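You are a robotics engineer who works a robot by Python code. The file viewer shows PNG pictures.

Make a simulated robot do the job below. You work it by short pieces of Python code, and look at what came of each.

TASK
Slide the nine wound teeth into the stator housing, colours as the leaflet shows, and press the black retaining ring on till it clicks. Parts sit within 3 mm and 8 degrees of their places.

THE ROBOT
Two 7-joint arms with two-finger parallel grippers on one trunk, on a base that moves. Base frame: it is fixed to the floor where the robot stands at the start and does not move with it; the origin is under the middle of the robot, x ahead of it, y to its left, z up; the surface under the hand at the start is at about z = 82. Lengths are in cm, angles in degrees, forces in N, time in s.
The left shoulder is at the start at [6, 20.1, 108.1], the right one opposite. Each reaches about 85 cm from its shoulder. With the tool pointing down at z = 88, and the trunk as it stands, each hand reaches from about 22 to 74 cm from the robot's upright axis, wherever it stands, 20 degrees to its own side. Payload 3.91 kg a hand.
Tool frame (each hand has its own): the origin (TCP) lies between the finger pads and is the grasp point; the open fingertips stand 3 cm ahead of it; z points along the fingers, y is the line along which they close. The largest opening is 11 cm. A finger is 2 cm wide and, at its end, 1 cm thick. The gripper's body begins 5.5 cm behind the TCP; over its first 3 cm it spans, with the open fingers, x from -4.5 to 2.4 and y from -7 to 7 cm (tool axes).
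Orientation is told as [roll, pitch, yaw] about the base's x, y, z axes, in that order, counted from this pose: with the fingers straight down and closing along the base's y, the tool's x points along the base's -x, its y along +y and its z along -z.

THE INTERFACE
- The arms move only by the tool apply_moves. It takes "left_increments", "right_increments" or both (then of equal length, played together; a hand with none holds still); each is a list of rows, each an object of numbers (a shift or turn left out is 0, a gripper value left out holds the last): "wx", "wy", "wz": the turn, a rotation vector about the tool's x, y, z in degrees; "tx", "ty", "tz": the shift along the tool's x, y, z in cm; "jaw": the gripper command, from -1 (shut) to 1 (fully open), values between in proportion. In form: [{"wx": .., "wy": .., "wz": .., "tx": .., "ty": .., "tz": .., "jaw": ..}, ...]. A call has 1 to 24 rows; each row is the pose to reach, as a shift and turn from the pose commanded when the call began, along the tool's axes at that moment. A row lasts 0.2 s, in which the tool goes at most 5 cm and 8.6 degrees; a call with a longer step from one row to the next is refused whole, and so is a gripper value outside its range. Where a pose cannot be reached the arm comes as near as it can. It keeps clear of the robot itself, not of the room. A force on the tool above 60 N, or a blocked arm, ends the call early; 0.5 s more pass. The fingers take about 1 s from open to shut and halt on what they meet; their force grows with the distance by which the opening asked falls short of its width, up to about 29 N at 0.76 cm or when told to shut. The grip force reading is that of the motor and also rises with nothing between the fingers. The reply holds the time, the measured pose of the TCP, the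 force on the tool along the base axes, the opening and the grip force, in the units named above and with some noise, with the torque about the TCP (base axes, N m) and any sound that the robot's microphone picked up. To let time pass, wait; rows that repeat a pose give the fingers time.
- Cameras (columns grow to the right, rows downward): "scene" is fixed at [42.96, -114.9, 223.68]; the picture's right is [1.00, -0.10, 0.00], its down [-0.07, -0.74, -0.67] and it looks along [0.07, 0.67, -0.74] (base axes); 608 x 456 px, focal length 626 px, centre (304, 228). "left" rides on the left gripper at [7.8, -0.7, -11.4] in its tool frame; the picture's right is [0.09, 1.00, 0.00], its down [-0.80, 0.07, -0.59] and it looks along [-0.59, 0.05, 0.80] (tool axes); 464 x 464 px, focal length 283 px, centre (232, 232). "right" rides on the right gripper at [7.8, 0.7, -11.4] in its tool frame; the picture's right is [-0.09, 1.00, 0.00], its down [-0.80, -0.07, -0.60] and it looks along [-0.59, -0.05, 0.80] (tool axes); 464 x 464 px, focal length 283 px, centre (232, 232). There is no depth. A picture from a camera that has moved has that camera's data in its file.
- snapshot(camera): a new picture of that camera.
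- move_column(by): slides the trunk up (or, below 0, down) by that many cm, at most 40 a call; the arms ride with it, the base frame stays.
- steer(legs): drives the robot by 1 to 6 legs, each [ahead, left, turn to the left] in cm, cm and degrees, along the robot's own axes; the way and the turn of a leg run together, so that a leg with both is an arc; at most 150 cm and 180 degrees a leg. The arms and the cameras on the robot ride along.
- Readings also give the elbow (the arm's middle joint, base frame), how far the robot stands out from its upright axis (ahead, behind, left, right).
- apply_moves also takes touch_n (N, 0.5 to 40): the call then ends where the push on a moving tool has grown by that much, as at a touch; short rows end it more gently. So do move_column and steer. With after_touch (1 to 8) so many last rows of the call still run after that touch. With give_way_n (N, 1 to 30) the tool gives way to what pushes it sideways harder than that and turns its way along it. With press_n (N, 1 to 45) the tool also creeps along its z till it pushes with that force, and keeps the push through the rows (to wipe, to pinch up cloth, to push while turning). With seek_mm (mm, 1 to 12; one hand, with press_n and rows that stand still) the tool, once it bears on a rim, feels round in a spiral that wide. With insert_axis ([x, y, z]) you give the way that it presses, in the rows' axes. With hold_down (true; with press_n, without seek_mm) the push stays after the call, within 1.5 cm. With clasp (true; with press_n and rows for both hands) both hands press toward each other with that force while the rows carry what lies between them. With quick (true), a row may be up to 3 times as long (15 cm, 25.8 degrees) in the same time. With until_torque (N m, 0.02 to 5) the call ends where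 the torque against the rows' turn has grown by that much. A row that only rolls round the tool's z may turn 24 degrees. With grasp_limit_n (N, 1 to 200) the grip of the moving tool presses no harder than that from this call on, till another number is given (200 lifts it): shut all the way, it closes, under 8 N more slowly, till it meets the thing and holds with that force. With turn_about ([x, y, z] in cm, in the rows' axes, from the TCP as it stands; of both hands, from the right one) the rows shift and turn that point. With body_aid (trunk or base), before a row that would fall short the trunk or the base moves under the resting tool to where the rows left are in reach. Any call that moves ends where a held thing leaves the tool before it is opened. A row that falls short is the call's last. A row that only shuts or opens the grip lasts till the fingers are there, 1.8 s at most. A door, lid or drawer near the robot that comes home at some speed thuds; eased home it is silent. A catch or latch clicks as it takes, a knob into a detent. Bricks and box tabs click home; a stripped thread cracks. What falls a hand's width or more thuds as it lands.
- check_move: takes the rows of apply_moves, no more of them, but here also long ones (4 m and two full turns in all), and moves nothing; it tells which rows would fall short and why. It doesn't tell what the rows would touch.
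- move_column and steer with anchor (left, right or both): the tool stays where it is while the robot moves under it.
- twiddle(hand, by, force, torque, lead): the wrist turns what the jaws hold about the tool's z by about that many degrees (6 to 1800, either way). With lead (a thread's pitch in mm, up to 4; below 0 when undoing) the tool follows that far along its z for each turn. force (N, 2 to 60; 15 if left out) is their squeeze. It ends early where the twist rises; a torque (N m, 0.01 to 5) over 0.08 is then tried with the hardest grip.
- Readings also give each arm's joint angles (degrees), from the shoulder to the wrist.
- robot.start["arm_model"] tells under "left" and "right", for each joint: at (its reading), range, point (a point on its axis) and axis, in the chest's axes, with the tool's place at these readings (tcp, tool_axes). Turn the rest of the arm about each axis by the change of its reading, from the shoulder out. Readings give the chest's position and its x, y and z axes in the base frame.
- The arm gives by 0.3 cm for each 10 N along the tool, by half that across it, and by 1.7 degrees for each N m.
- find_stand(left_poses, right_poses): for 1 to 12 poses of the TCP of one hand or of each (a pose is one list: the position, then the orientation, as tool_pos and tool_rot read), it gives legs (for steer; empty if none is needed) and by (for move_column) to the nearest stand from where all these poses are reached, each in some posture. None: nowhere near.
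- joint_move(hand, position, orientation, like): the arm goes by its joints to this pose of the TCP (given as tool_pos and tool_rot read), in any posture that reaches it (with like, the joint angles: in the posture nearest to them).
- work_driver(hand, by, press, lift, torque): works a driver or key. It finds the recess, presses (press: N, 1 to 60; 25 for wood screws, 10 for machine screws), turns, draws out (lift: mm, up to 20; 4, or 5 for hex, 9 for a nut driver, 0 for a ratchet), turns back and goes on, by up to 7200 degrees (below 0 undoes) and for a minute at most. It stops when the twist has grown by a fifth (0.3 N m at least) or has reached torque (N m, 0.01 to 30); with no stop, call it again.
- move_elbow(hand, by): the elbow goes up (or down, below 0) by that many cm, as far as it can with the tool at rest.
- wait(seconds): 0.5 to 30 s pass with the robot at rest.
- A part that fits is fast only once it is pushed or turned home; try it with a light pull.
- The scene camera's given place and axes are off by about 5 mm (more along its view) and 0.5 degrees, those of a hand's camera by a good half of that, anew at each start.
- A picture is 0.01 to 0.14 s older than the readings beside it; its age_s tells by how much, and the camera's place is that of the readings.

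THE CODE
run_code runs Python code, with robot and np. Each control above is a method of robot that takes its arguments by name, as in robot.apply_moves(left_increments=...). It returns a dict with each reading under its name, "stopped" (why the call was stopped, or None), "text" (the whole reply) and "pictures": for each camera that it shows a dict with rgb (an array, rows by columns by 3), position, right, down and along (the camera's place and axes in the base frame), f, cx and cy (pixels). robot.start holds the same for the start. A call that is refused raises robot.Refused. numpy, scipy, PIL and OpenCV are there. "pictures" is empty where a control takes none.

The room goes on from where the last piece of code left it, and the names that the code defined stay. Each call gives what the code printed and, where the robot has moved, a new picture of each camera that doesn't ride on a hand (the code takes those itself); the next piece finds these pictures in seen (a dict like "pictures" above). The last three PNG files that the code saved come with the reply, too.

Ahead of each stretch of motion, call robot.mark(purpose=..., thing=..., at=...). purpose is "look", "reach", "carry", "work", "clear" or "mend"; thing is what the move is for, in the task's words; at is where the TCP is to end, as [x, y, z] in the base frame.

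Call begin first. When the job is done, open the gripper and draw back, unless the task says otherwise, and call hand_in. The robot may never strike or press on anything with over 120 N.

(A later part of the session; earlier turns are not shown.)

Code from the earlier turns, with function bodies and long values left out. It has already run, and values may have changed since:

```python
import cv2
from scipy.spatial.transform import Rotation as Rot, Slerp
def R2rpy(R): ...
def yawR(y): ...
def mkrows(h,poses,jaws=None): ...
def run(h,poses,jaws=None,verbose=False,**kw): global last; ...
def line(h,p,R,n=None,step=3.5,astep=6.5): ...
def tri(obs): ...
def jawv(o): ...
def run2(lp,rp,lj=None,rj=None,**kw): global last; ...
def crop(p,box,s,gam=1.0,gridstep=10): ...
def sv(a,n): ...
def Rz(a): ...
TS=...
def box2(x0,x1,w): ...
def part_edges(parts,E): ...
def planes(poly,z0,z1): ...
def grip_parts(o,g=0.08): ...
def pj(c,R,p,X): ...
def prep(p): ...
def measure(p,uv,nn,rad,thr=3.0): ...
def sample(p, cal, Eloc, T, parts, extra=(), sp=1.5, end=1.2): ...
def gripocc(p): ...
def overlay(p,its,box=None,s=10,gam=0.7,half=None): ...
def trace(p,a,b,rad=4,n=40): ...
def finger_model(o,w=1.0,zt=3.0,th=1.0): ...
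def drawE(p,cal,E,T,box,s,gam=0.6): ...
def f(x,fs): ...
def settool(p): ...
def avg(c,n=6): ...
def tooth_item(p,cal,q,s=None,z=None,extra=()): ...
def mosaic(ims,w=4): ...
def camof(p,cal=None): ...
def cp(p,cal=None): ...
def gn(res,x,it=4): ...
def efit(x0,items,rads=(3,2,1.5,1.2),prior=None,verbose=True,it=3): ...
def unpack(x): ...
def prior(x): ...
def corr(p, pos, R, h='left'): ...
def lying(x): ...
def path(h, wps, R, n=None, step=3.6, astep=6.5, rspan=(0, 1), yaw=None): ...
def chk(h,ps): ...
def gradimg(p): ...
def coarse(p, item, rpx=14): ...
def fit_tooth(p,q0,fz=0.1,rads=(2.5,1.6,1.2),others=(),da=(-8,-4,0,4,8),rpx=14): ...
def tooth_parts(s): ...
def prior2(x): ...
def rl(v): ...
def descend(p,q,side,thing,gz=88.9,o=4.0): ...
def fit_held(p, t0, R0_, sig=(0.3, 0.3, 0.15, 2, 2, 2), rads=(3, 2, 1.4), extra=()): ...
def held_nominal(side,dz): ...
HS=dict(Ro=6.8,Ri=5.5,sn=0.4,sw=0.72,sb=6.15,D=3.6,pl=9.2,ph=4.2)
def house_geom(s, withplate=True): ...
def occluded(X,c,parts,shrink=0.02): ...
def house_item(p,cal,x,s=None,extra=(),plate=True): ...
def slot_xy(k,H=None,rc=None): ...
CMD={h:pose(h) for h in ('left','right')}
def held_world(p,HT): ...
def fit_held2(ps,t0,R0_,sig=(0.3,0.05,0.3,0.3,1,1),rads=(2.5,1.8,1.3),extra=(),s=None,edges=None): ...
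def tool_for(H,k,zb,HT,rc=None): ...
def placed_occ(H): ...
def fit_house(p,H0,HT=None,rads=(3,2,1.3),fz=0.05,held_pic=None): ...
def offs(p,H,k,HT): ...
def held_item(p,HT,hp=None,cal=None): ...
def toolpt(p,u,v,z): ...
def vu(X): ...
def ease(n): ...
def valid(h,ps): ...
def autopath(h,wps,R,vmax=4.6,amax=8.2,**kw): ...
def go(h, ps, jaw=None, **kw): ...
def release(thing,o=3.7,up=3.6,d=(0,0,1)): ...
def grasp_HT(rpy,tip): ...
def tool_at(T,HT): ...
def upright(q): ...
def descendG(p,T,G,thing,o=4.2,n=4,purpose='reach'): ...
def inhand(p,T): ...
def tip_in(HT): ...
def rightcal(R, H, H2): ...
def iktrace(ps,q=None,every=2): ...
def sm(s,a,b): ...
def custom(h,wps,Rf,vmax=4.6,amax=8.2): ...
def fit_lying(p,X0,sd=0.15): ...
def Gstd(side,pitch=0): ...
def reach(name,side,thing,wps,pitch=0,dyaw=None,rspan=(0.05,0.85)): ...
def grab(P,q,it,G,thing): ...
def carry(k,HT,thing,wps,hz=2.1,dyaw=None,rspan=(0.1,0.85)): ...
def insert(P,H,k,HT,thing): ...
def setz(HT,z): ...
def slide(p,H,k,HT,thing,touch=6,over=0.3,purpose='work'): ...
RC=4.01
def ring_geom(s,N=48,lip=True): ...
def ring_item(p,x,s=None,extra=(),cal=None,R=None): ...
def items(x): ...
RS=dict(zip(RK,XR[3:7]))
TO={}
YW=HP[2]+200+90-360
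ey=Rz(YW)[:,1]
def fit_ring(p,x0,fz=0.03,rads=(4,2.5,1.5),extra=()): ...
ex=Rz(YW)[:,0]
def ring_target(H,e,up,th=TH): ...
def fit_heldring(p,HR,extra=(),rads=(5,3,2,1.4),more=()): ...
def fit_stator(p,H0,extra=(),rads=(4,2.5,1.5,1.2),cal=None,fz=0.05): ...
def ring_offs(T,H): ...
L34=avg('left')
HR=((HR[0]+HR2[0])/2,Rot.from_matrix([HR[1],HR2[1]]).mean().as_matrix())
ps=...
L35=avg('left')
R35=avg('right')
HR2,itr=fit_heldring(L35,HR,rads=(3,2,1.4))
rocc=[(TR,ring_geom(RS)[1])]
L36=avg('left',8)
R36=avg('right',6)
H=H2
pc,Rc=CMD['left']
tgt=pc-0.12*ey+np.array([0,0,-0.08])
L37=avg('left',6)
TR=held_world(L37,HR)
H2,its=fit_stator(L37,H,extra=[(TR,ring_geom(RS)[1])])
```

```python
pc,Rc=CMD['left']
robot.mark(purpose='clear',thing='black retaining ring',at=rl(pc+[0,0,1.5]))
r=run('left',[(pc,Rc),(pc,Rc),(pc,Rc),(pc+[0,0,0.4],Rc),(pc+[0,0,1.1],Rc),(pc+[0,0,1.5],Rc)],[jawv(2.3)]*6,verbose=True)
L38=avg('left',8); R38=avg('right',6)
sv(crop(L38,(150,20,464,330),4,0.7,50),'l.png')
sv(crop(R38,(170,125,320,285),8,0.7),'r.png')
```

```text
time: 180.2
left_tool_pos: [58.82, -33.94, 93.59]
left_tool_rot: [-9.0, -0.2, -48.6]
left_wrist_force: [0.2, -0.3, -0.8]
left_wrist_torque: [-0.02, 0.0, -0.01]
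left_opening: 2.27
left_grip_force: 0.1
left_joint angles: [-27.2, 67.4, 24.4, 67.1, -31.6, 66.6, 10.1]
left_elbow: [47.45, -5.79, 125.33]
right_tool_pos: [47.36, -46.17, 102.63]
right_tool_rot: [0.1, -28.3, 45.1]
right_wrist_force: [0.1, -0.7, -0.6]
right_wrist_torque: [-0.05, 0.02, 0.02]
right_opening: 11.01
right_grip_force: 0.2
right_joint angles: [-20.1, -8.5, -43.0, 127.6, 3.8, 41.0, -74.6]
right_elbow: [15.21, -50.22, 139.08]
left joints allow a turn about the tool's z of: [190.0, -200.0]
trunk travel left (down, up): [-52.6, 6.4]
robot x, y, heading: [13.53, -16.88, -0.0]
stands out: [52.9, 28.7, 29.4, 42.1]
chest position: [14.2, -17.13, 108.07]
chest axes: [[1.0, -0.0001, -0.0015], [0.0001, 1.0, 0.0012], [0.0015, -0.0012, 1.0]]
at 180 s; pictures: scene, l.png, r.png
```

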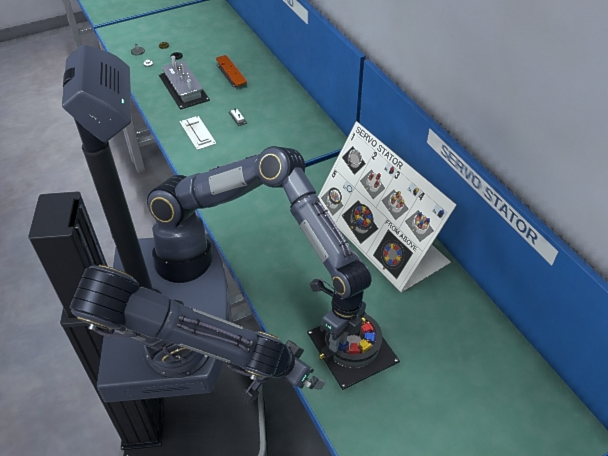

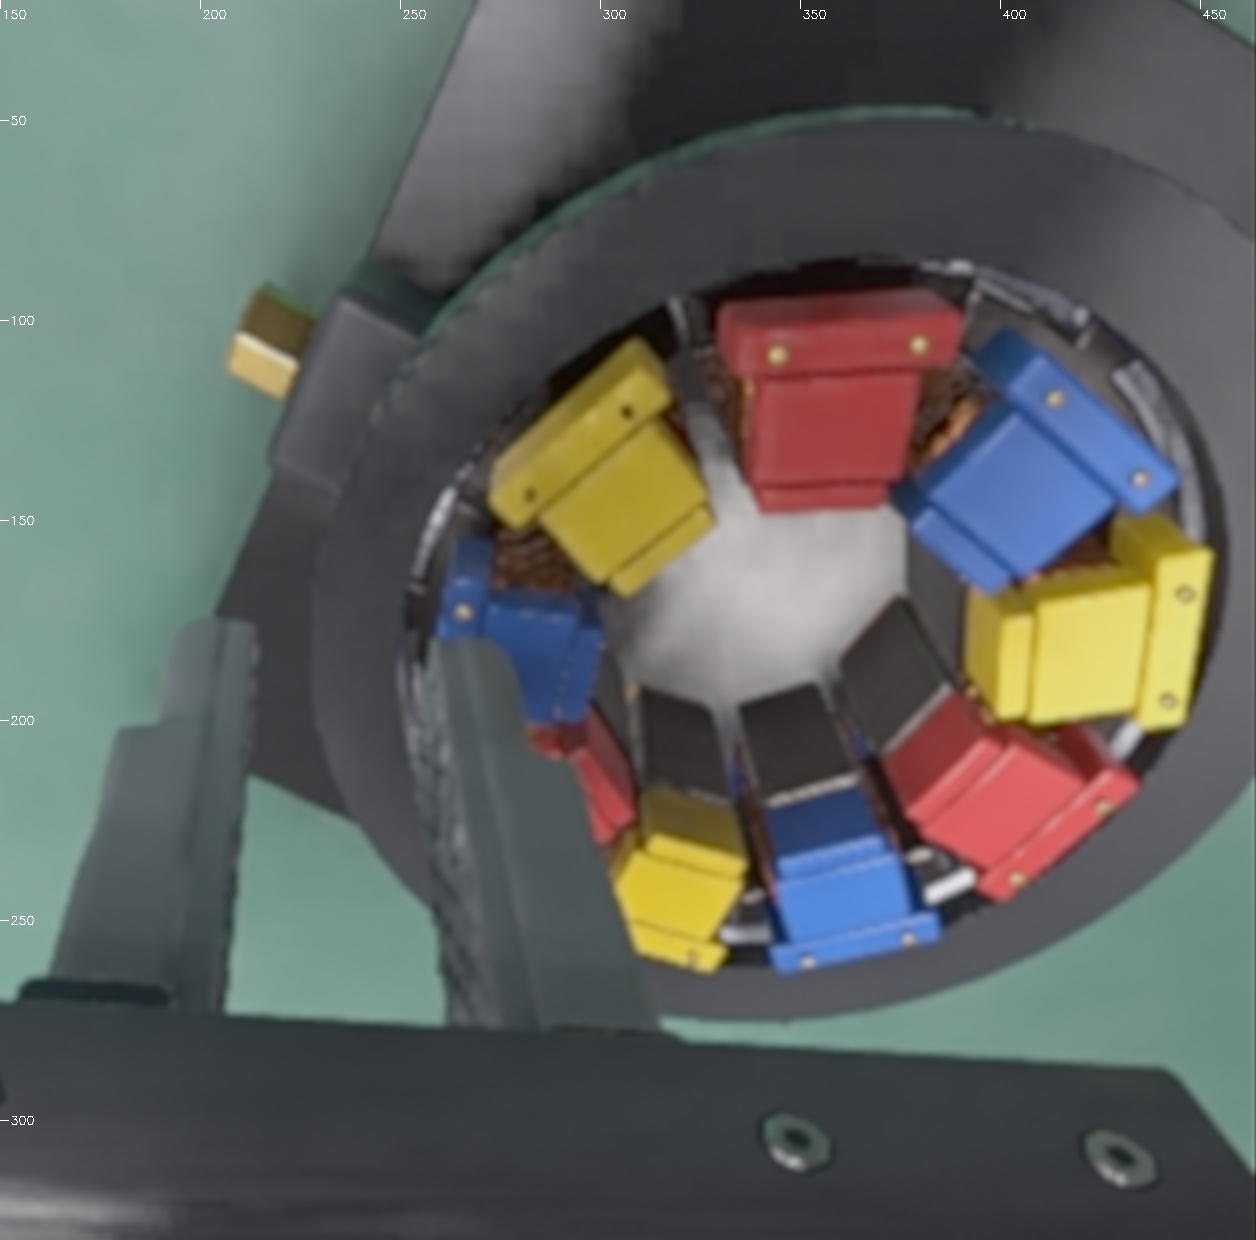

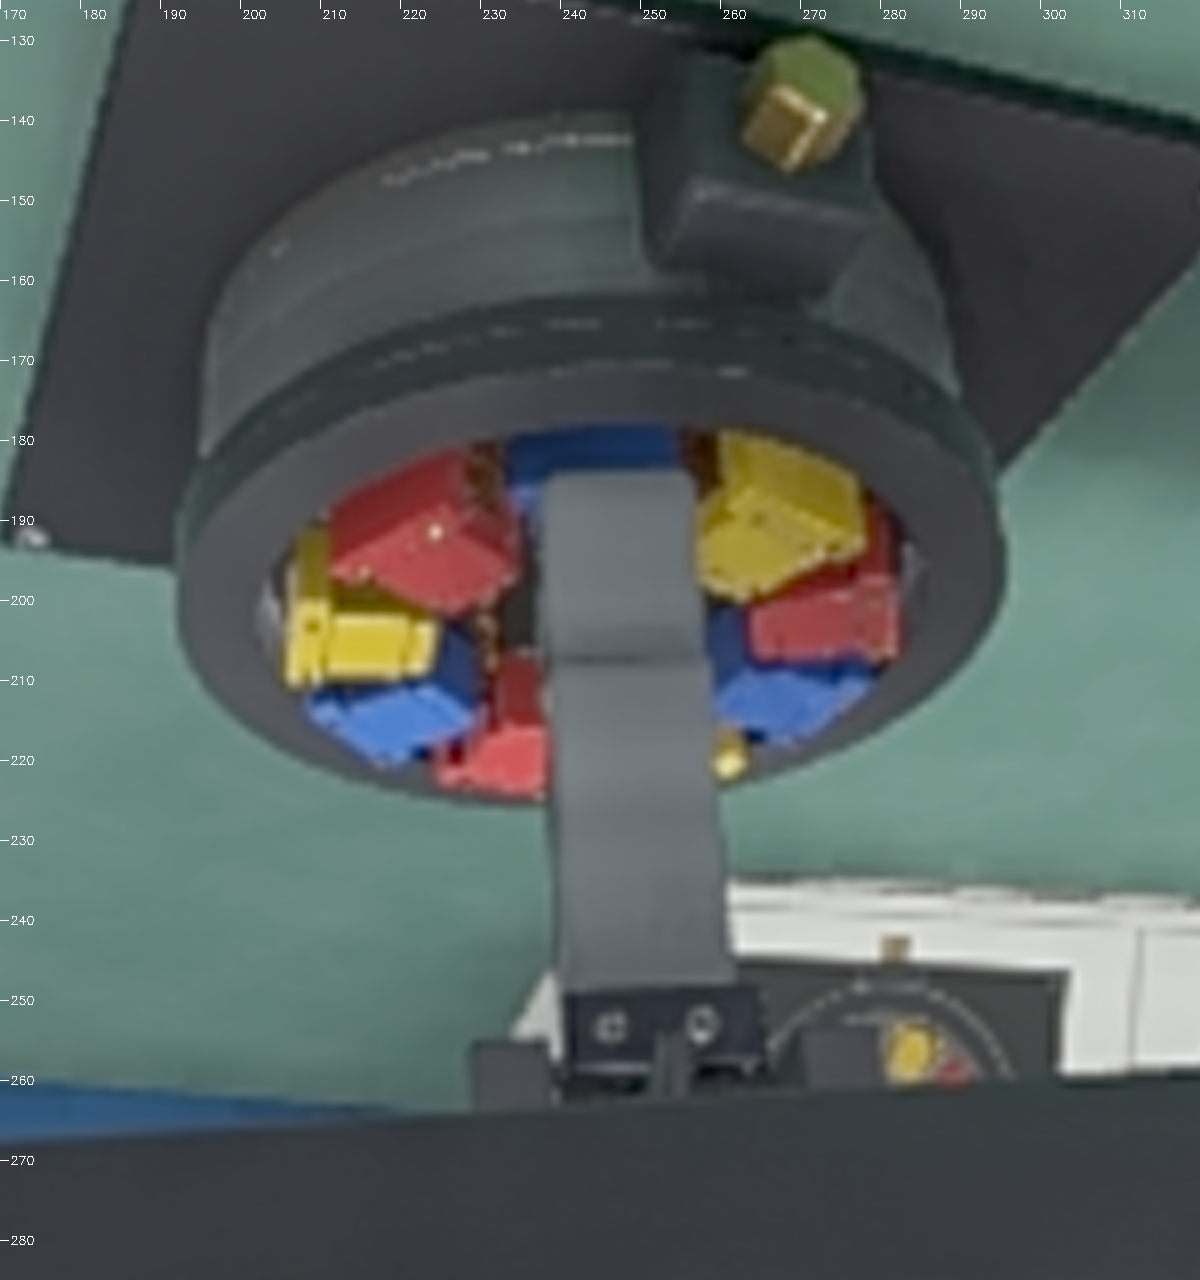

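```python
def fit_ring5(pics,x0,rads=(5,3,2,1.4),fz=1.0):
    E,parts=ring_geom(RS)
    def it(x):
        R=cv2.Rodrigues(np.radians(x[3]*ex+x[4]*ey))[0]
        return [(q,cal,E,(x[:3],R),parts,extra) for q,cal,extra in pics]
    x=efit(x0,it,rads=rads,prior=lambda x:np.array([(x[2]-x0[2])/fz,x[3]/5,x[4]/5])); print('ring',x.round(2),efit.sd.round(2)); return x,it(x)
def caps_occ(H):
    parts=tooth_parts(TS); occ=[]
    for k in range(9):
        Rw=Rz(40*k); t=np.r_[RC*Rw[:2,0],-HS['D']]+Rw@np.r_[TO[k][:2],0]; Rk=Rw@Rz(TO[k][3])
        for poly,z0,z1 in parts[:6]: occ.append(([tuple(Rk[:2,:2]@np.array(v)+t[:2]) for v in poly],z0+t[2],z1+t[2]))
    return ((np.array([H[0],H[1],H[3]]),Rz(H[2])),occ)
H=H2
H3,itsH=fit_stator(L38,H,extra=[((np.r_[H[:2],H[3]+0.85],np.eye(3)),ring_geom(RS)[1])])
x,its=fit_ring5([(L38,None,[caps_occ(H3)])],np.r_[H3[:2],H3[3]+0.85,0,0])
d=x[:3]-H3[[0,1,3]]; print('along',d@ey,'across',d@ex,'height',d[2])
sv(overlay(L38,its+itsH,box=(200,30,464,300),s=5),'l.png')
```

```text
median err px 0.46 n 1566
stator [ 63.41 -30.02  21.88  87.07] [0.   0.   0.02 0.01]
median err px 0.32 n 814
ring [ 63.35 -30.01  88.05  -0.15   0.72] [0.   0.   0.01 0.09 0.08]
along -0.03900712080743385 across -0.041955463539815614 height 0.976923403314089
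at 180 s; pictures: l.png
```

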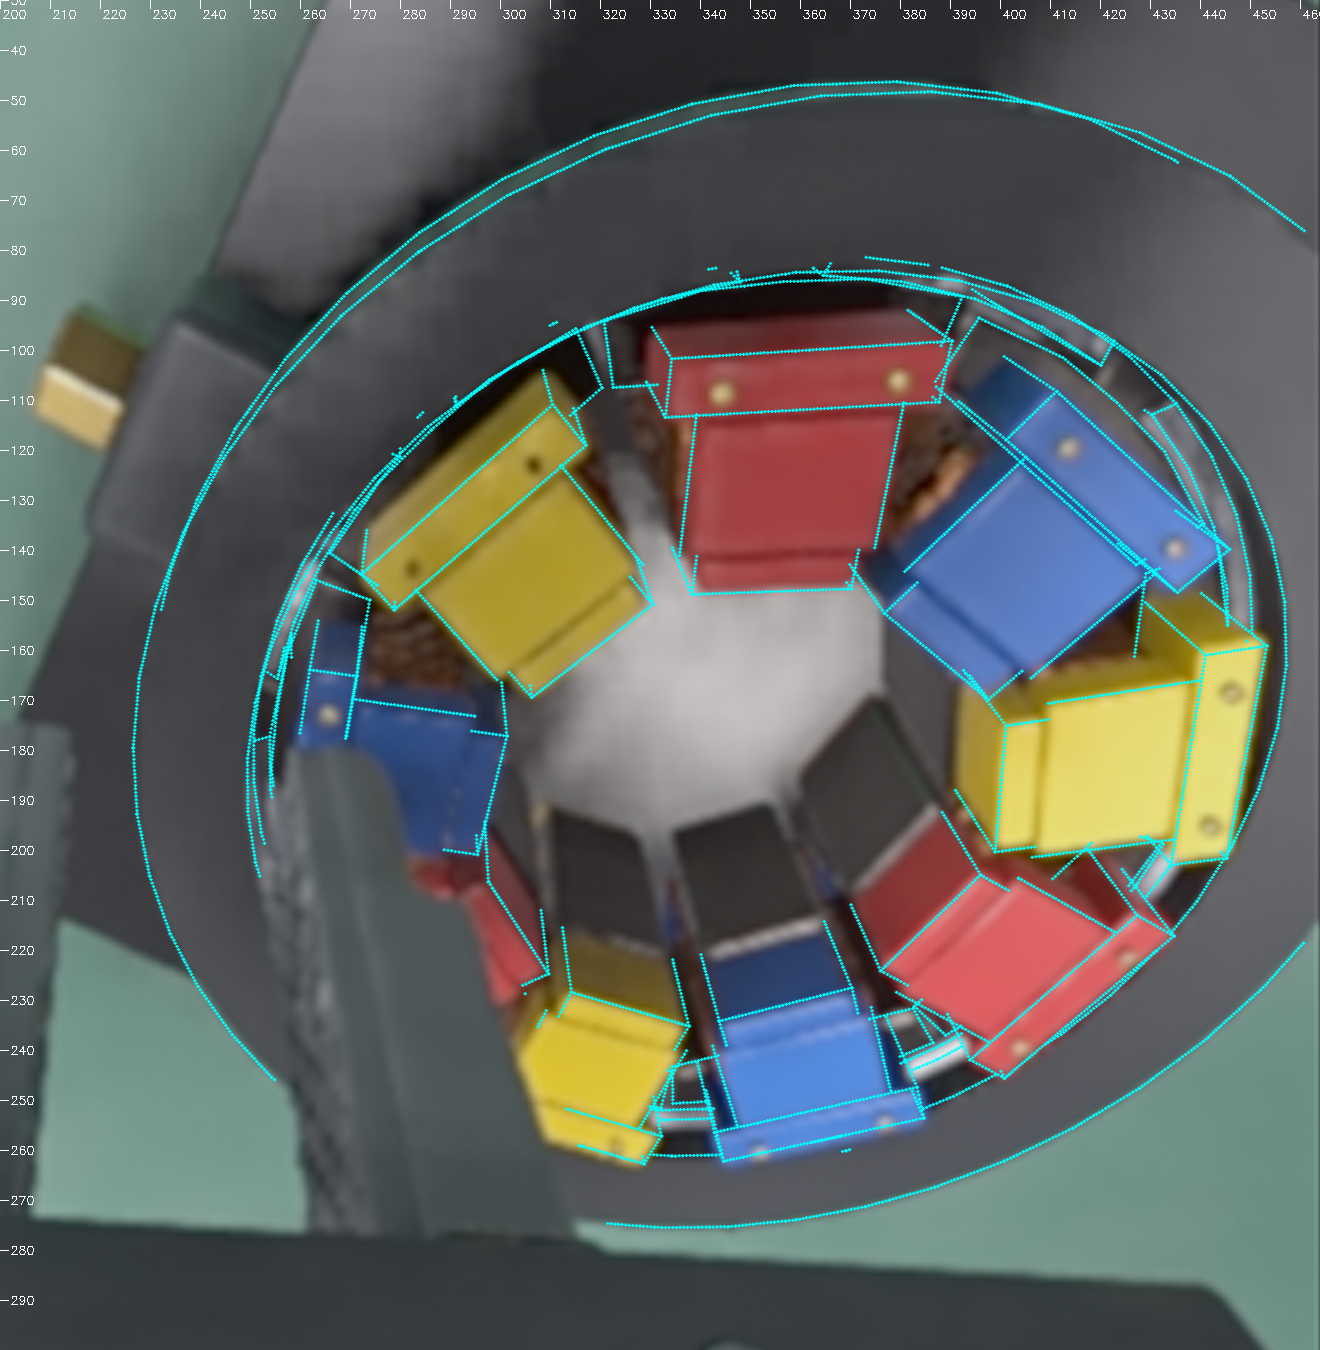

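```python
Hm=np.array([63.39,-30.0,21.87,87.0])
Rl=yawR(YW); print(R2rpy(Rl))
tp=np.r_[Hm[:2]+0.06*ey[:2],92.3]
pc,Rc=corr(L38,tp,Rl)
print(pc,R2rpy(Rc))
ps=line('left',pc,Rc,n=8)
# keep the fingertips high until they are open
z0=CMD['left'][0][2]
ps=[(np.r_[p[:2],z],R) for (p,R),z in zip(ps,np.r_[z0,z0,z0,z0-0.1,z0-0.3,z0-0.65,pc[2]+0.25,pc[2]])]
for p,R in ps: print(p.round(2),R2rpy(R).round(1),[round((p+R@np.array([0,s*6.5,3]))[2],2) for s in(-1,1)])
robot.mark(purpose='reach',thing='black retaining ring',at=rl(pc))
r=run('left',ps,[1.0]*len(ps))
L39=avg('left',8); R39=avg('right',6)
H4,itsH=fit_stator(L39,H3,extra=[((np.r_[H3[:2],H3[3]+0.98],np.eye(3)),ring_geom(RS)[1])])
x,its=fit_ring5([(L39,None,[caps_occ(H4)])],np.r_[H4[:2],H4[3]+0.95,0,0])
d=x[:3]-H4[[0,1,3]]; print('ring along',d@ey,'across',d@ex,'height',d[2])
t,Rt=L39['tool']['left']; d=t+Rt@[0,0,3]-H4[[0,1,3]]; print('tip mid along',d@ey,'across',d@ex,'height',d[2],R2rpy(Rt))
sv(crop(L39,(70,20,400,330),4,0.7,50),'l.png')
sv(crop(R39,(170,125,320,285),8,0.7),'r.png')
```

```text
[  0.     0.   -48.15]
[ 63.58043003 -30.0181877   92.3906712 ] [ -0.00593288  -0.08247571 -48.09853691]
[ 59.27 -33.75  93.65] [ -8.5  -0.2 -48.5] [np.float64(91.65), np.float64(89.72)]
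[ 59.78 -33.31  93.65] [ -7.5  -0.2 -48.4] [np.float64(91.53), np.float64(89.83)]
[ 60.55 -32.64  93.65] [ -6.   -0.2 -48.3] [np.float64(91.35), np.float64(89.99)]
[ 61.35 -31.95  93.55] [ -4.4  -0.1 -48.3] [np.float64(91.06), np.float64(90.06)]
[ 62.14 -31.26  93.35] [ -2.8  -0.1 -48.2] [np.float64(90.68), np.float64(90.03)]
[ 62.89 -30.62  93.  ] [ -1.4  -0.1 -48.2] [np.float64(90.16), np.float64(89.85)]
[ 63.37 -30.2   92.64] [ -0.4  -0.1 -48.1] [np.float64(89.69), np.float64(89.59)]
[ 63.58 -30.02  92.39] [ -0.   -0.1 -48.1] [np.float64(89.39), np.float64(89.39)]
t 182.2 stop None pos [63.56, -29.98, 92.32] rot [-0.1, 0.1, -48.3] F [-1.5, 0.1, 0.1] T [0.03, -0.01, -0.01] open 10.96 grip 0.0 q [-27.1, 67.5, 18.9, 65.2, -36.8, 66.9, 8.7]
median err px 0.44 n 1694
stator [ 63.26 -30.07  21.87  86.93] [0.   0.   0.02 0.  ]
median err px 0.44 n 939
ring [ 63.25 -30.07  87.83  -0.27   0.91] [0.   0.   0.01 0.08 0.08]
ring along -0.004890975765725395 across 0.002810710068758865 height 0.9008275846235705
tip mid along 0.1680032508479447 across -0.029196040820731572 height 2.3331275758472003 [ -0.02029536   0.26256362 -48.27629483]
at 182 s; pictures: scene, l.png, r.png
```

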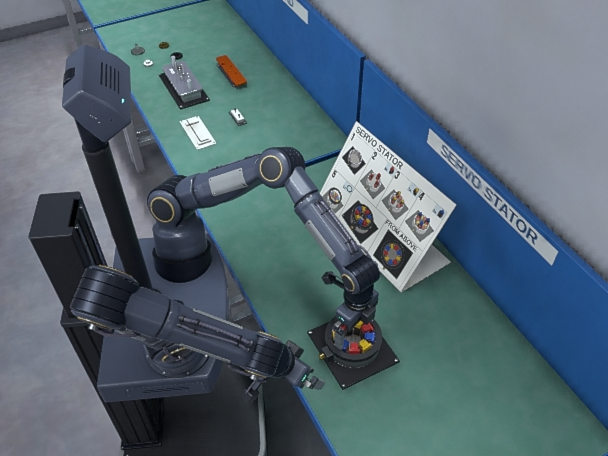

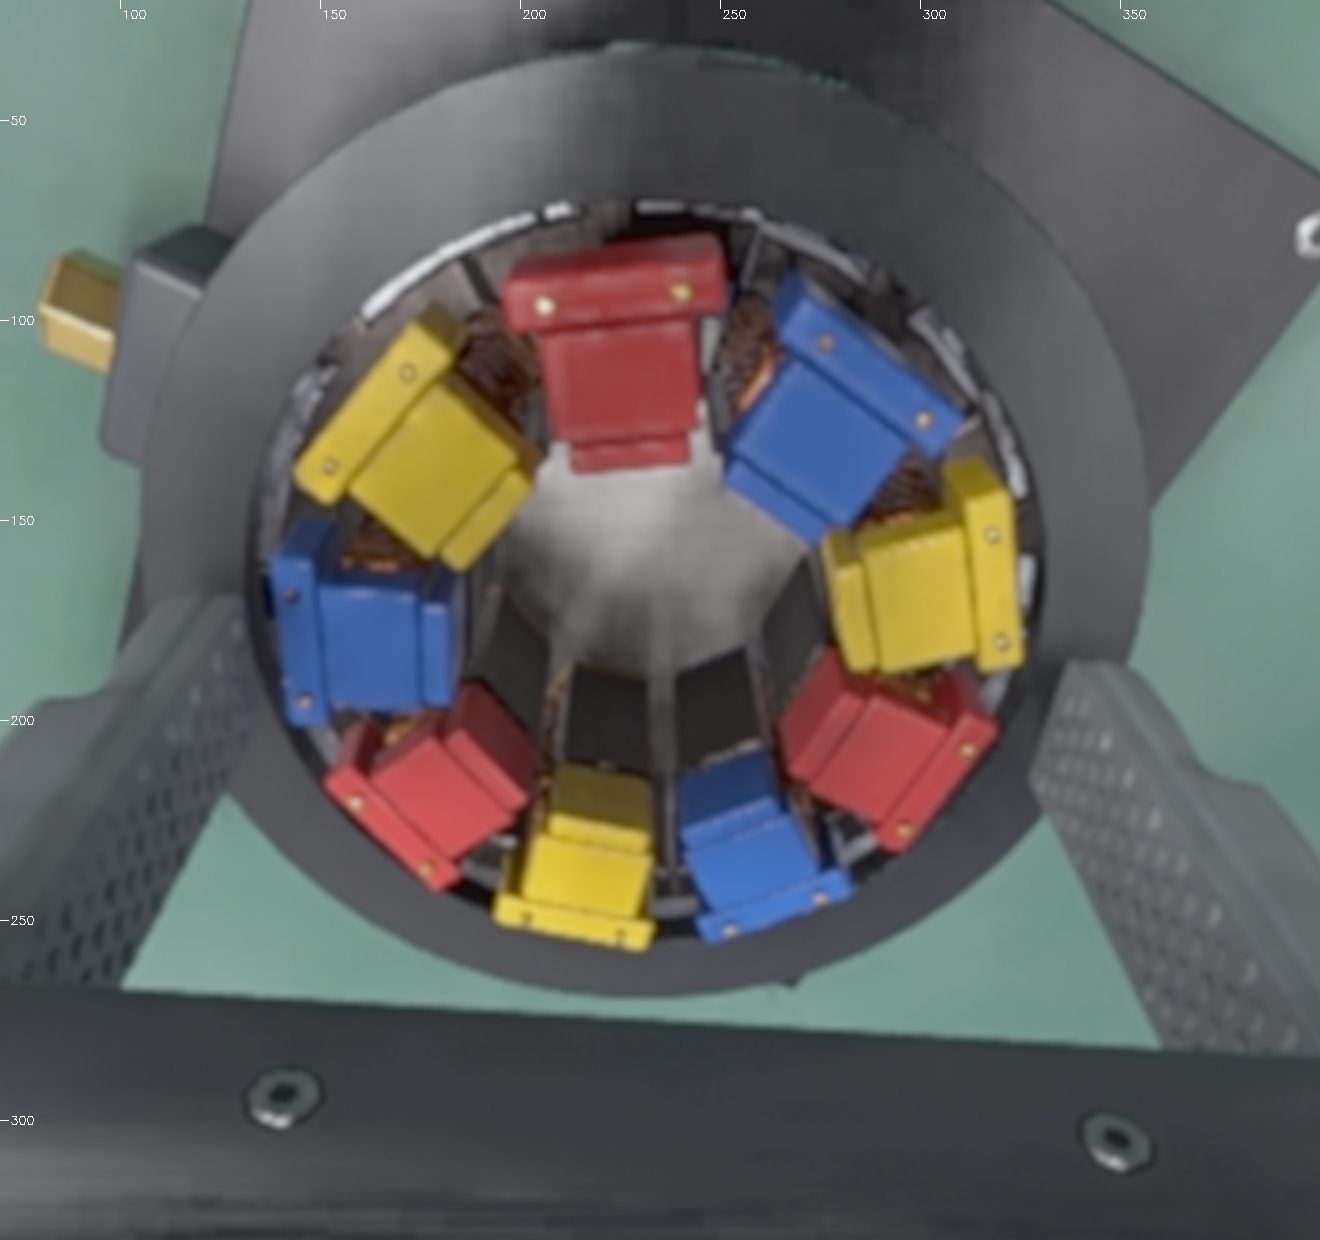

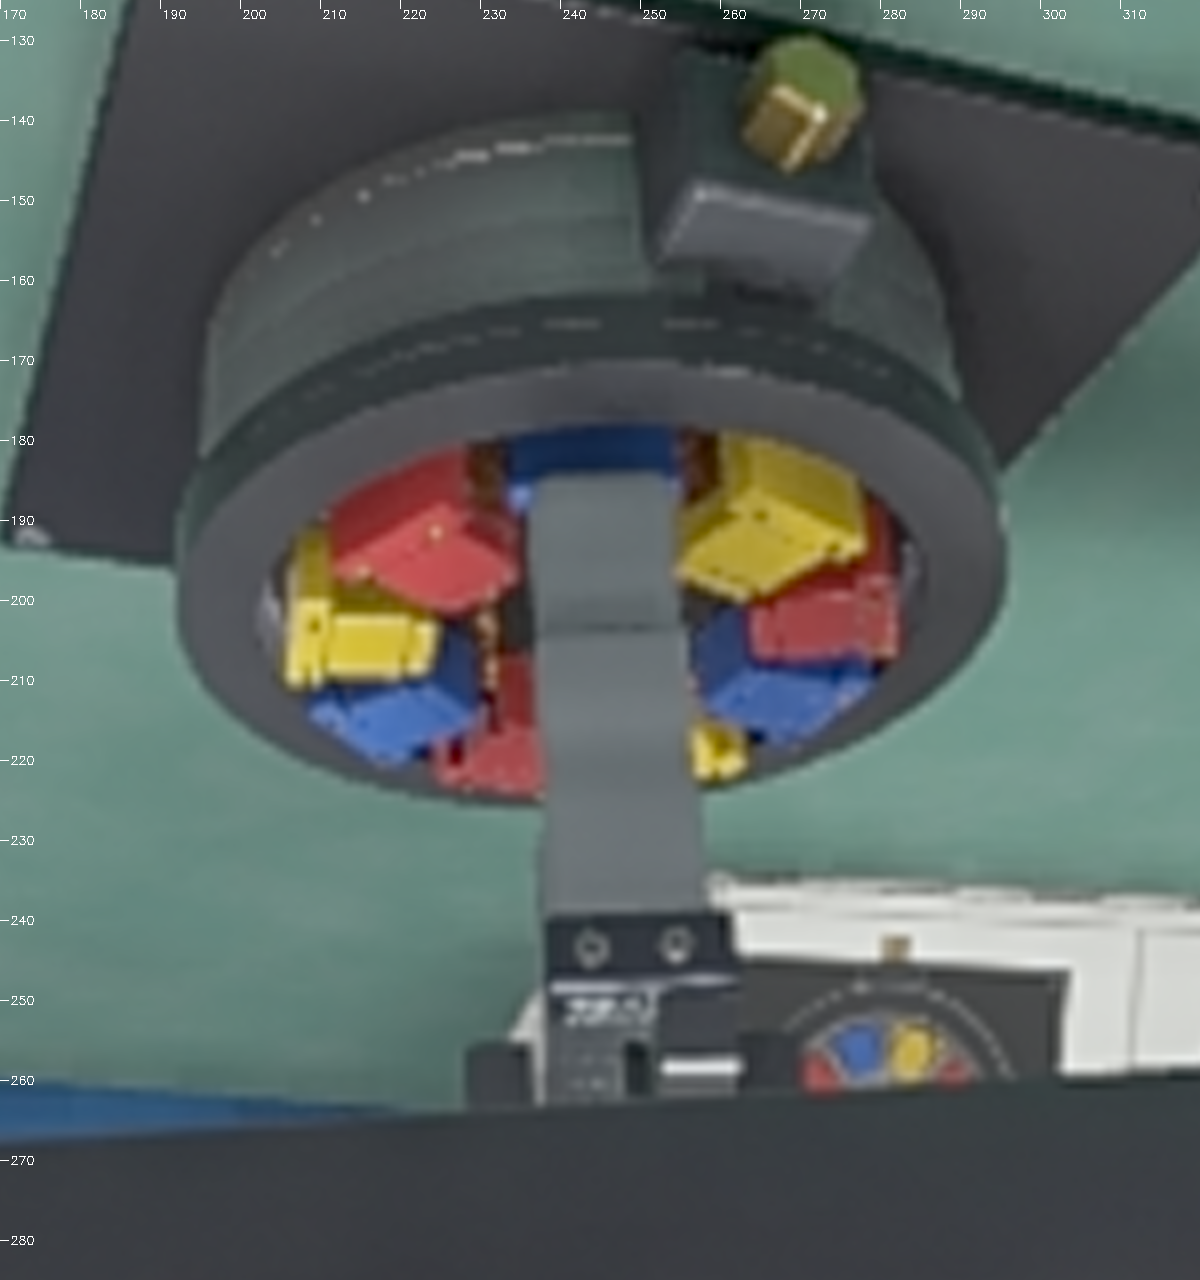

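```python
pc,Rc=CMD['left']; p0=pc-0.07*ey
dz=[0.4,0.85,1.2,1.4,1.55,1.7,1.85,2.0,2.15,2.3,2.45,2.6]
robot.mark(purpose='work',thing='black retaining ring',at=rl(p0-[0,0,1.6]))
r=run('left',[(p0-[0,0,d],Rc) for d in dz],verbose=True,touch_n=28)
L40=avg('left',6); R40=avg('right',8)
sv(crop(L40,(70,0,400,330),4,0.7,50),'l.png')
sv(crop(R40,(170,125,320,285),8,0.7),'r.png')
```

```text
time: 185.4
left_tool_pos: [63.58, -30.0, 90.98]
left_tool_rot: [-0.1, 0.1, -48.3]
left_wrist_force: [1.6, 0.8, 3.2]
left_wrist_torque: [-0.05, -0.03, 0.03]
left_opening: 10.95
left_grip_force: 0.0
left_joint angles: [-27.1, 68.7, 18.3, 65.4, -37.0, 65.4, 8.8]
left_elbow: [48.23, -6.22, 124.53]
right_tool_pos: [47.38, -46.19, 102.65]
right_tool_rot: [0.1, -28.2, 45.1]
right_wrist_force: [-0.8, 0.5, 0.0]
right_wrist_torque: [0.0, 0.01, 0.0]
right_opening: 11.01
right_grip_force: 0.1
right_joint angles: [-20.1, -8.5, -43.0, 127.5, 3.7, 41.1, -74.6]
right_elbow: [15.21, -50.22, 139.08]
left joints allow a turn about the tool's z of: [190.0, -210.0]
trunk travel left (down, up): [-52.6, 6.4]
robot x, y, heading: [13.54, -16.89, -0.0]
stands out: [55.6, 28.7, 29.4, 42.1]
chest position: [14.21, -17.13, 108.05]
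chest axes: [[1.0, -0.0002, -0.0015], [0.0002, 1.0, 0.0011], [0.0015, -0.0011, 1.0]]
heard: snap
stopped in row 12 (left hand): the force on the tool changed by as much as was asked; the commanded pose now lies on the row's line, as far along as the tool got
at 185 s; pictures: scene, l.png, r.png
```

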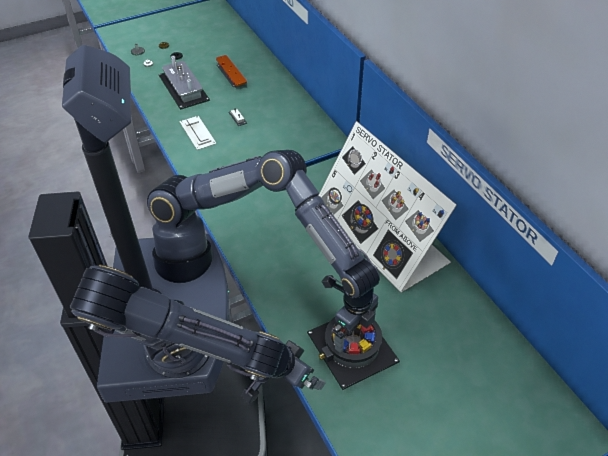

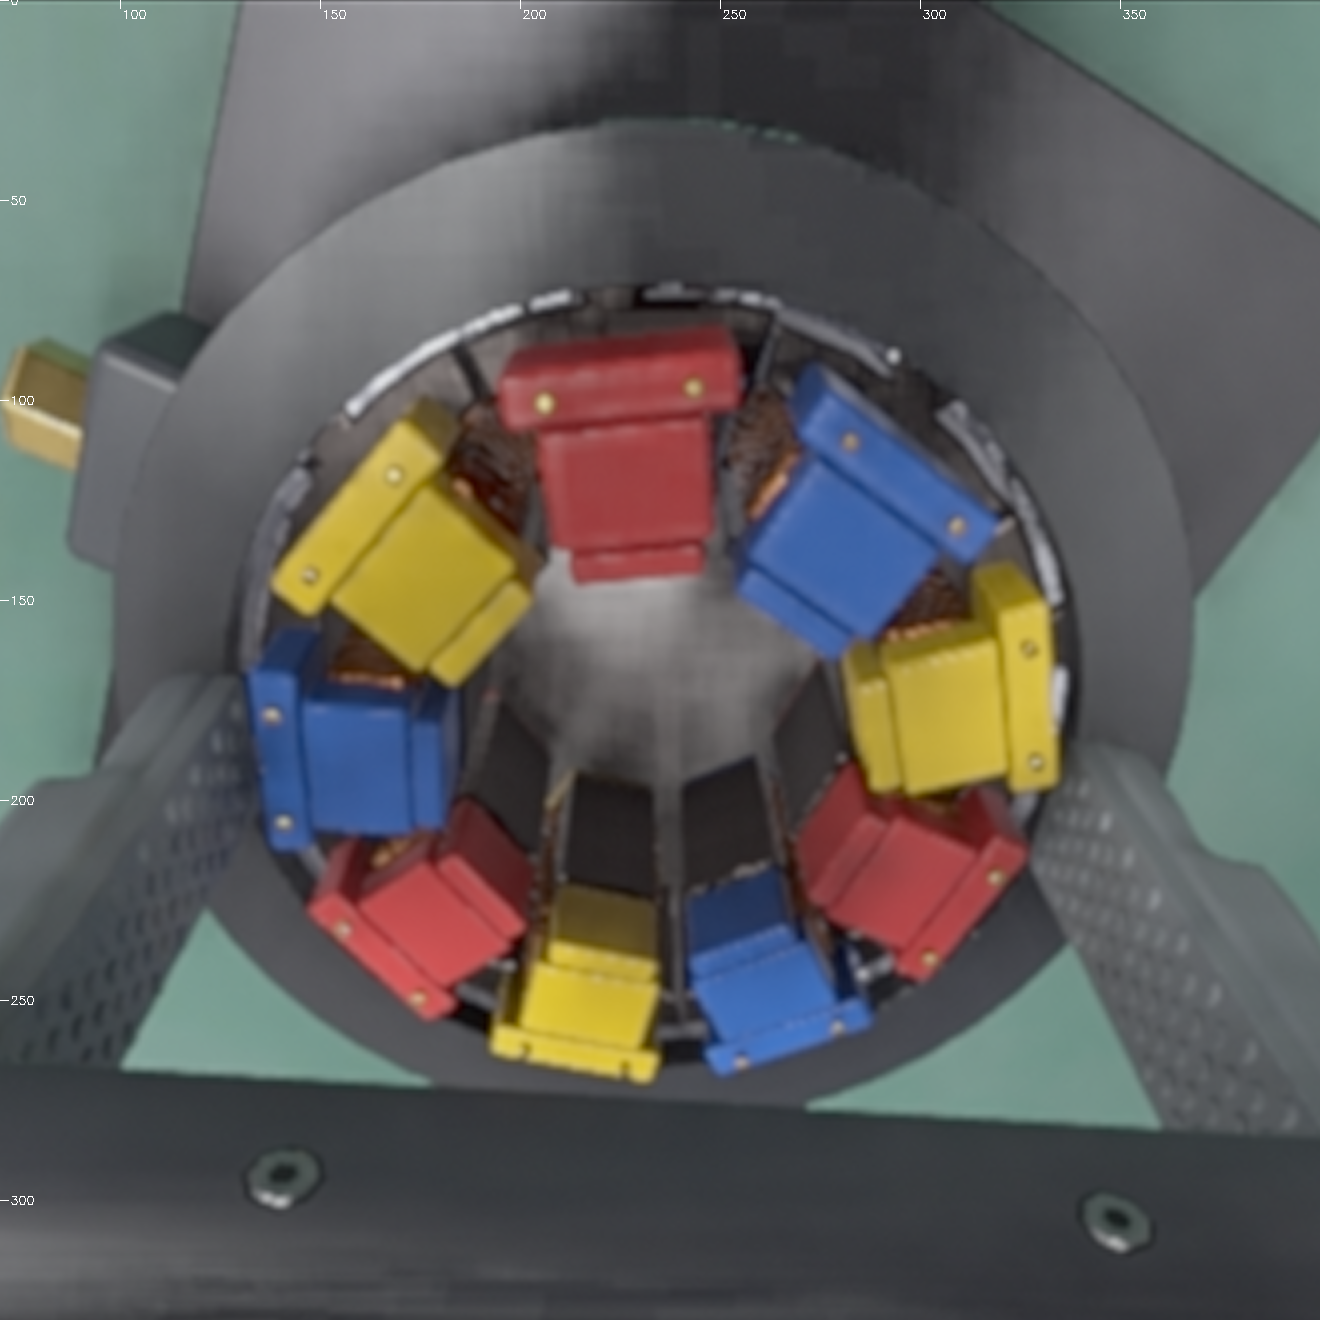

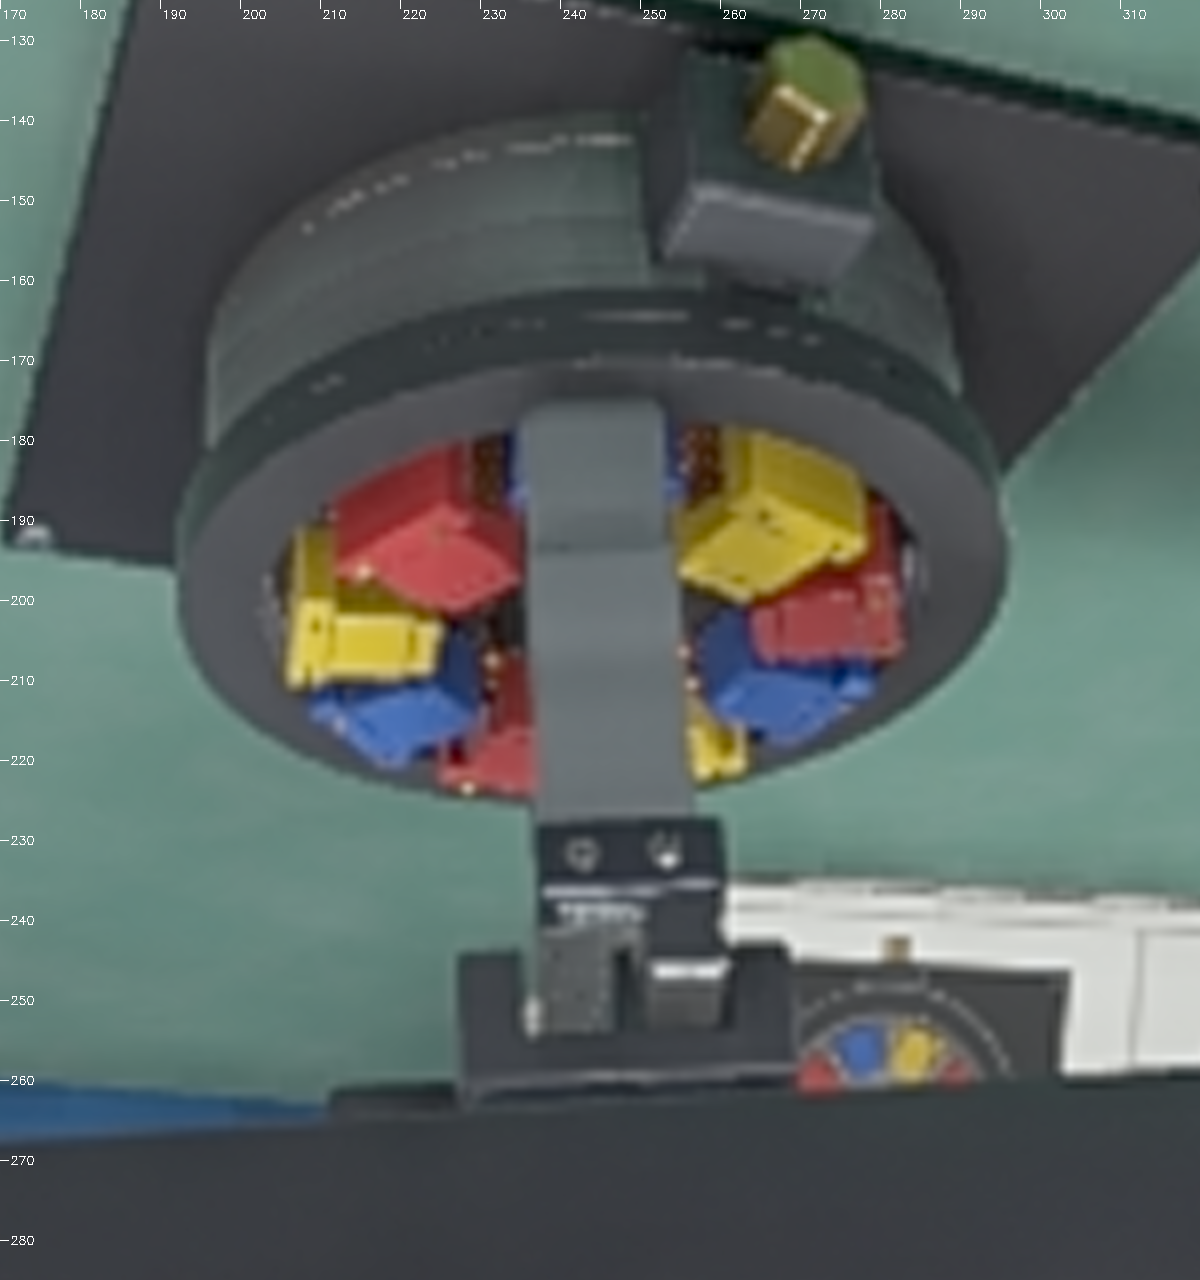

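```python
H5,itsH=fit_stator(L40,H4,extra=[((np.r_[H4[:2],H4[3]+0.85],np.eye(3)),ring_geom(RS)[1])])
x5,its=fit_ring5([(L40,None,[caps_occ(H5)])],np.r_[H5[:2],H5[3]+0.85,0,0])
d=x5[:3]-H5[[0,1,3]]; print('ring along',d@ey,'across',d@ex,'height',d[2])
t,Rt=L40['tool']['left']; d=t+Rt@[0,0,3]-H5[[0,1,3]]; print('tip mid along',d@ey,'across',d@ex,'height',d[2],R2rpy(Rt))
out=[]
for P,Lp in ((R39,L39),(R40,L40)):
    g=[(Lp['tool']['left'],grip_parts(11.0))]
    Hr,i1=fit_stator(P,H5,extra=g+[((np.r_[H5[:2],H5[3]+0.85],np.eye(3)),ring_geom(RS)[1])],fz=0.3)
    xr,i2=fit_ring5([(P,None,g+[caps_occ(Hr)])],np.r_[Hr[:2],Hr[3]+0.85,0,0])
    d=xr[:3]-Hr[[0,1,3]]; print('R: ring along',d@ey,'across',d@ex,'height',d[2])
    out.append(overlay(P,i1+i2,box=(180,130,310,235),s=7))
sv(np.hstack(out),'r.png')
```

```text
median err px 0.47 n 1842
stator [ 63.38 -30.01  21.91  86.98] [0.   0.   0.02 0.  ]
median err px 0.46 n 859
ring [ 63.4  -30.02  87.79  -0.38   1.03] [0.   0.   0.01 0.08 0.09]
ring along 0.01542712933611313 across 0.024526456421624945 height 0.808770180296321
tip mid along 0.08685123468071523 across 0.07589417778273191 height 0.996858500481622 [ -0.02698752   0.06729822 -48.17404945]
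median err px 0.31 n 374
stator [ 63.41 -30.05  21.85  86.99] [0.04 0.04 0.03 0.04]
median err px 0.25 n 231
ring [ 63.38 -30.05  87.84  -0.15   0.08] [0.05 0.05 0.04 0.15 0.14]
R: ring along -0.023588255667113606 across -0.023432798432065544 height 0.8424512759293776
median err px 0.36 n 379
stator [ 63.37 -30.06  21.85  87.03] [0.04 0.04 0.03 0.04]
median err px 0.26 n 218
ring [ 63.46 -29.97  87.66  -0.    -0.01] [0.05 0.05 0.05 0.16 0.15]
R: ring along 0.12979022059366854 across -0.0068923911236766925 height 0.6377143867192245
at 185 s; pictures: r.png
```

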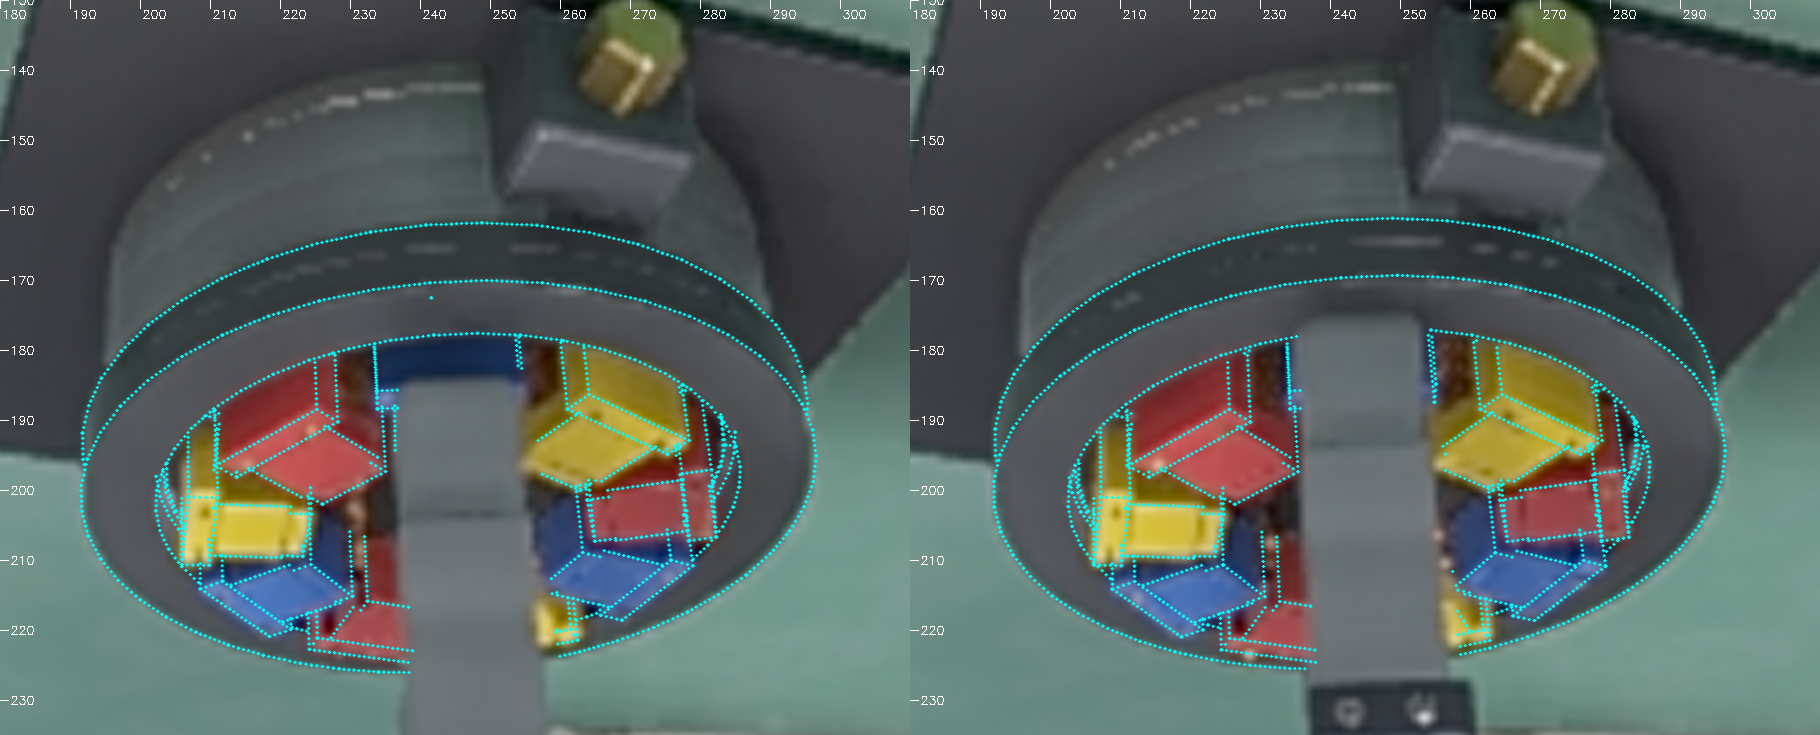

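```python
Hc=H5.copy()
def hookpose(u,z,th):
    R=Rot.from_rotvec(-np.radians(th)*ex).as_matrix()@Rl
    P=np.r_[Hc[:2]+u*ey[:2],z]
    return P-R@np.array([0,5.5,3.15]),R
p,R=hookpose(7.3,85.9,25); print(p,R[:,1]@ey,R[2,1],R[:,2]@ey,R2rpy(R))
t,Rt=L40['tool']['left']; pc,Rc=CMD['left']; print(t,pc,R2rpy(Rt),R2rpy(Rc))
wp=[(5.58,88.1,0.7),(5.65,88.55,3),(6.1,88.8,7),(6.85,88.75,12),(7.55,88.3,17),(7.85,87.55,21),(7.75,86.7,23.7),(7.45,86.1,24.8),(7.3,85.9,25)]
off=pc-t; off[2]=0.05
ps=[(hookpose(*w)[0]+off,hookpose(*w)[1]) for w in wp]
for p,R in ps:
    q=[p-off+R@np.array([0,y,3.15]) for y in(-6.5,-5.5,5.5,6.5)]
    print(p.round(2),[(round(float((a-Hc[[0,1,3]])@ey),2),round(float(a[2]),2)) for a in q])
print(robot.check_move(left_increments=mkrows('left',ps,None))['text'])
```

```text
[ 66.09297392 -27.58166712  91.07926997] 0.9063077870366499 -0.42261826174069944 -0.42261826174069944 [-25.     0.   -48.15]
[ 63.4954101  -30.0148565   90.98049189] [ 63.58 -30.    90.98] [ -0.02698752   0.06729822 -48.17404945] [ -0.1   0.1 -48.3]
[ 63.55 -29.92  91.37] [(-6.42, 88.25), (-5.42, 88.23), (5.58, 88.1), (6.58, 88.09)]
[ 63.7  -29.78  92.03] [(-6.33, 89.18), (-5.33, 89.13), (5.65, 88.55), (6.65, 88.5)]
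[ 64.22 -29.32  92.65] [(-5.81, 90.26), (-4.82, 90.14), (6.1, 88.8), (7.09, 88.68)]
[ 65.04 -28.58  93.02] [(-4.89, 91.24), (-3.91, 91.04), (6.85, 88.75), (7.83, 88.54)]
[ 65.85 -27.86  92.97] [(-3.93, 91.81), (-2.97, 91.52), (7.55, 88.3), (8.51, 88.01)]
[ 66.32 -27.43  92.51] [(-3.35, 91.85), (-2.42, 91.49), (7.85, 87.55), (8.78, 87.19)]
[ 66.43 -27.34  91.85] [(-3.24, 91.52), (-2.32, 91.12), (7.75, 86.7), (8.67, 86.3)]
[ 66.28 -27.48  91.32] [(-3.44, 91.13), (-2.54, 90.71), (7.45, 86.1), (8.36, 85.68)]
[ 66.18 -27.57  91.13] [(-3.58, 90.97), (-2.67, 90.55), (7.3, 85.9), (8.21, 85.48)]
every row is in reach
at 185 s; pictures: scene
```

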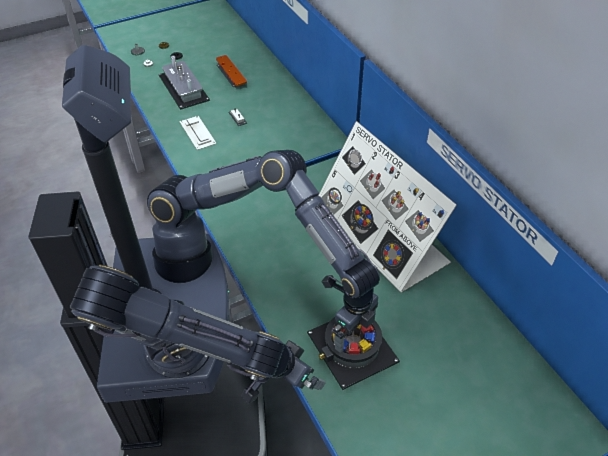

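```python
robot.mark(purpose='reach',thing='black retaining ring',at=rl(ps[-1][0]))
r=run('left',ps,touch_n=8)
print([l for l in r['text'].split('\n') if 'heard' in l or 'stopped' in l])
L41=avg('left',8); R41=avg('right',8)
H6,itsH=fit_stator(L41,H5,extra=[((np.r_[H5[:2],H5[3]+0.81],np.eye(3)),ring_geom(RS)[1])])
x6,its=fit_ring5([(L41,None,[caps_occ(H6)])],np.r_[H6[:2],H6[3]+0.81,0,0])
d=x6[:3]-H6[[0,1,3]]; print('ring along',d@ey,'across',d@ex,'height',d[2])
t,Rt=L41['tool']['left']; d=t+Rt@[0,5.5,3.15]-H6[[0,1,3]]; print('tip u',d@ey,'across',d@ex,'height',d[2],R2rpy(Rt))
sv(crop(L41,(70,0,420,330),4,0.7,50),'l.png')
sv(crop(R41,(170,125,320,285),8,0.7),'r.png')
```

```text
t 188.6 stop None pos [65.95, -27.53, 91.13] rot [-25.0, 0.1, -48.3] F [-0.3, 0.0, -0.1] T [-0.01, 0.0, -0.01] open 10.96 grip 0.1 q [-12.2, 74.2, 28.8, 53.9, -23.2, 74.8, -9.6]
[]
median err px 0.48 n 1609
stator [ 63.4  -30.14  21.9   86.92] [0.   0.   0.02 0.01]
median err px 0.35 n 840
ring [ 63.43 -30.1   87.75   0.19   0.42] [0.   0.   0.01 0.06 0.06]
ring along 0.05122708850364742 across -0.010656056984854579 height 0.8268142877421951
tip u 7.394792027341537 across -0.18037032925213314 height -1.0920500002582259 [-24.98338313  -0.03037694 -48.18902106]
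at 189 s; pictures: scene, l.png, r.png
```

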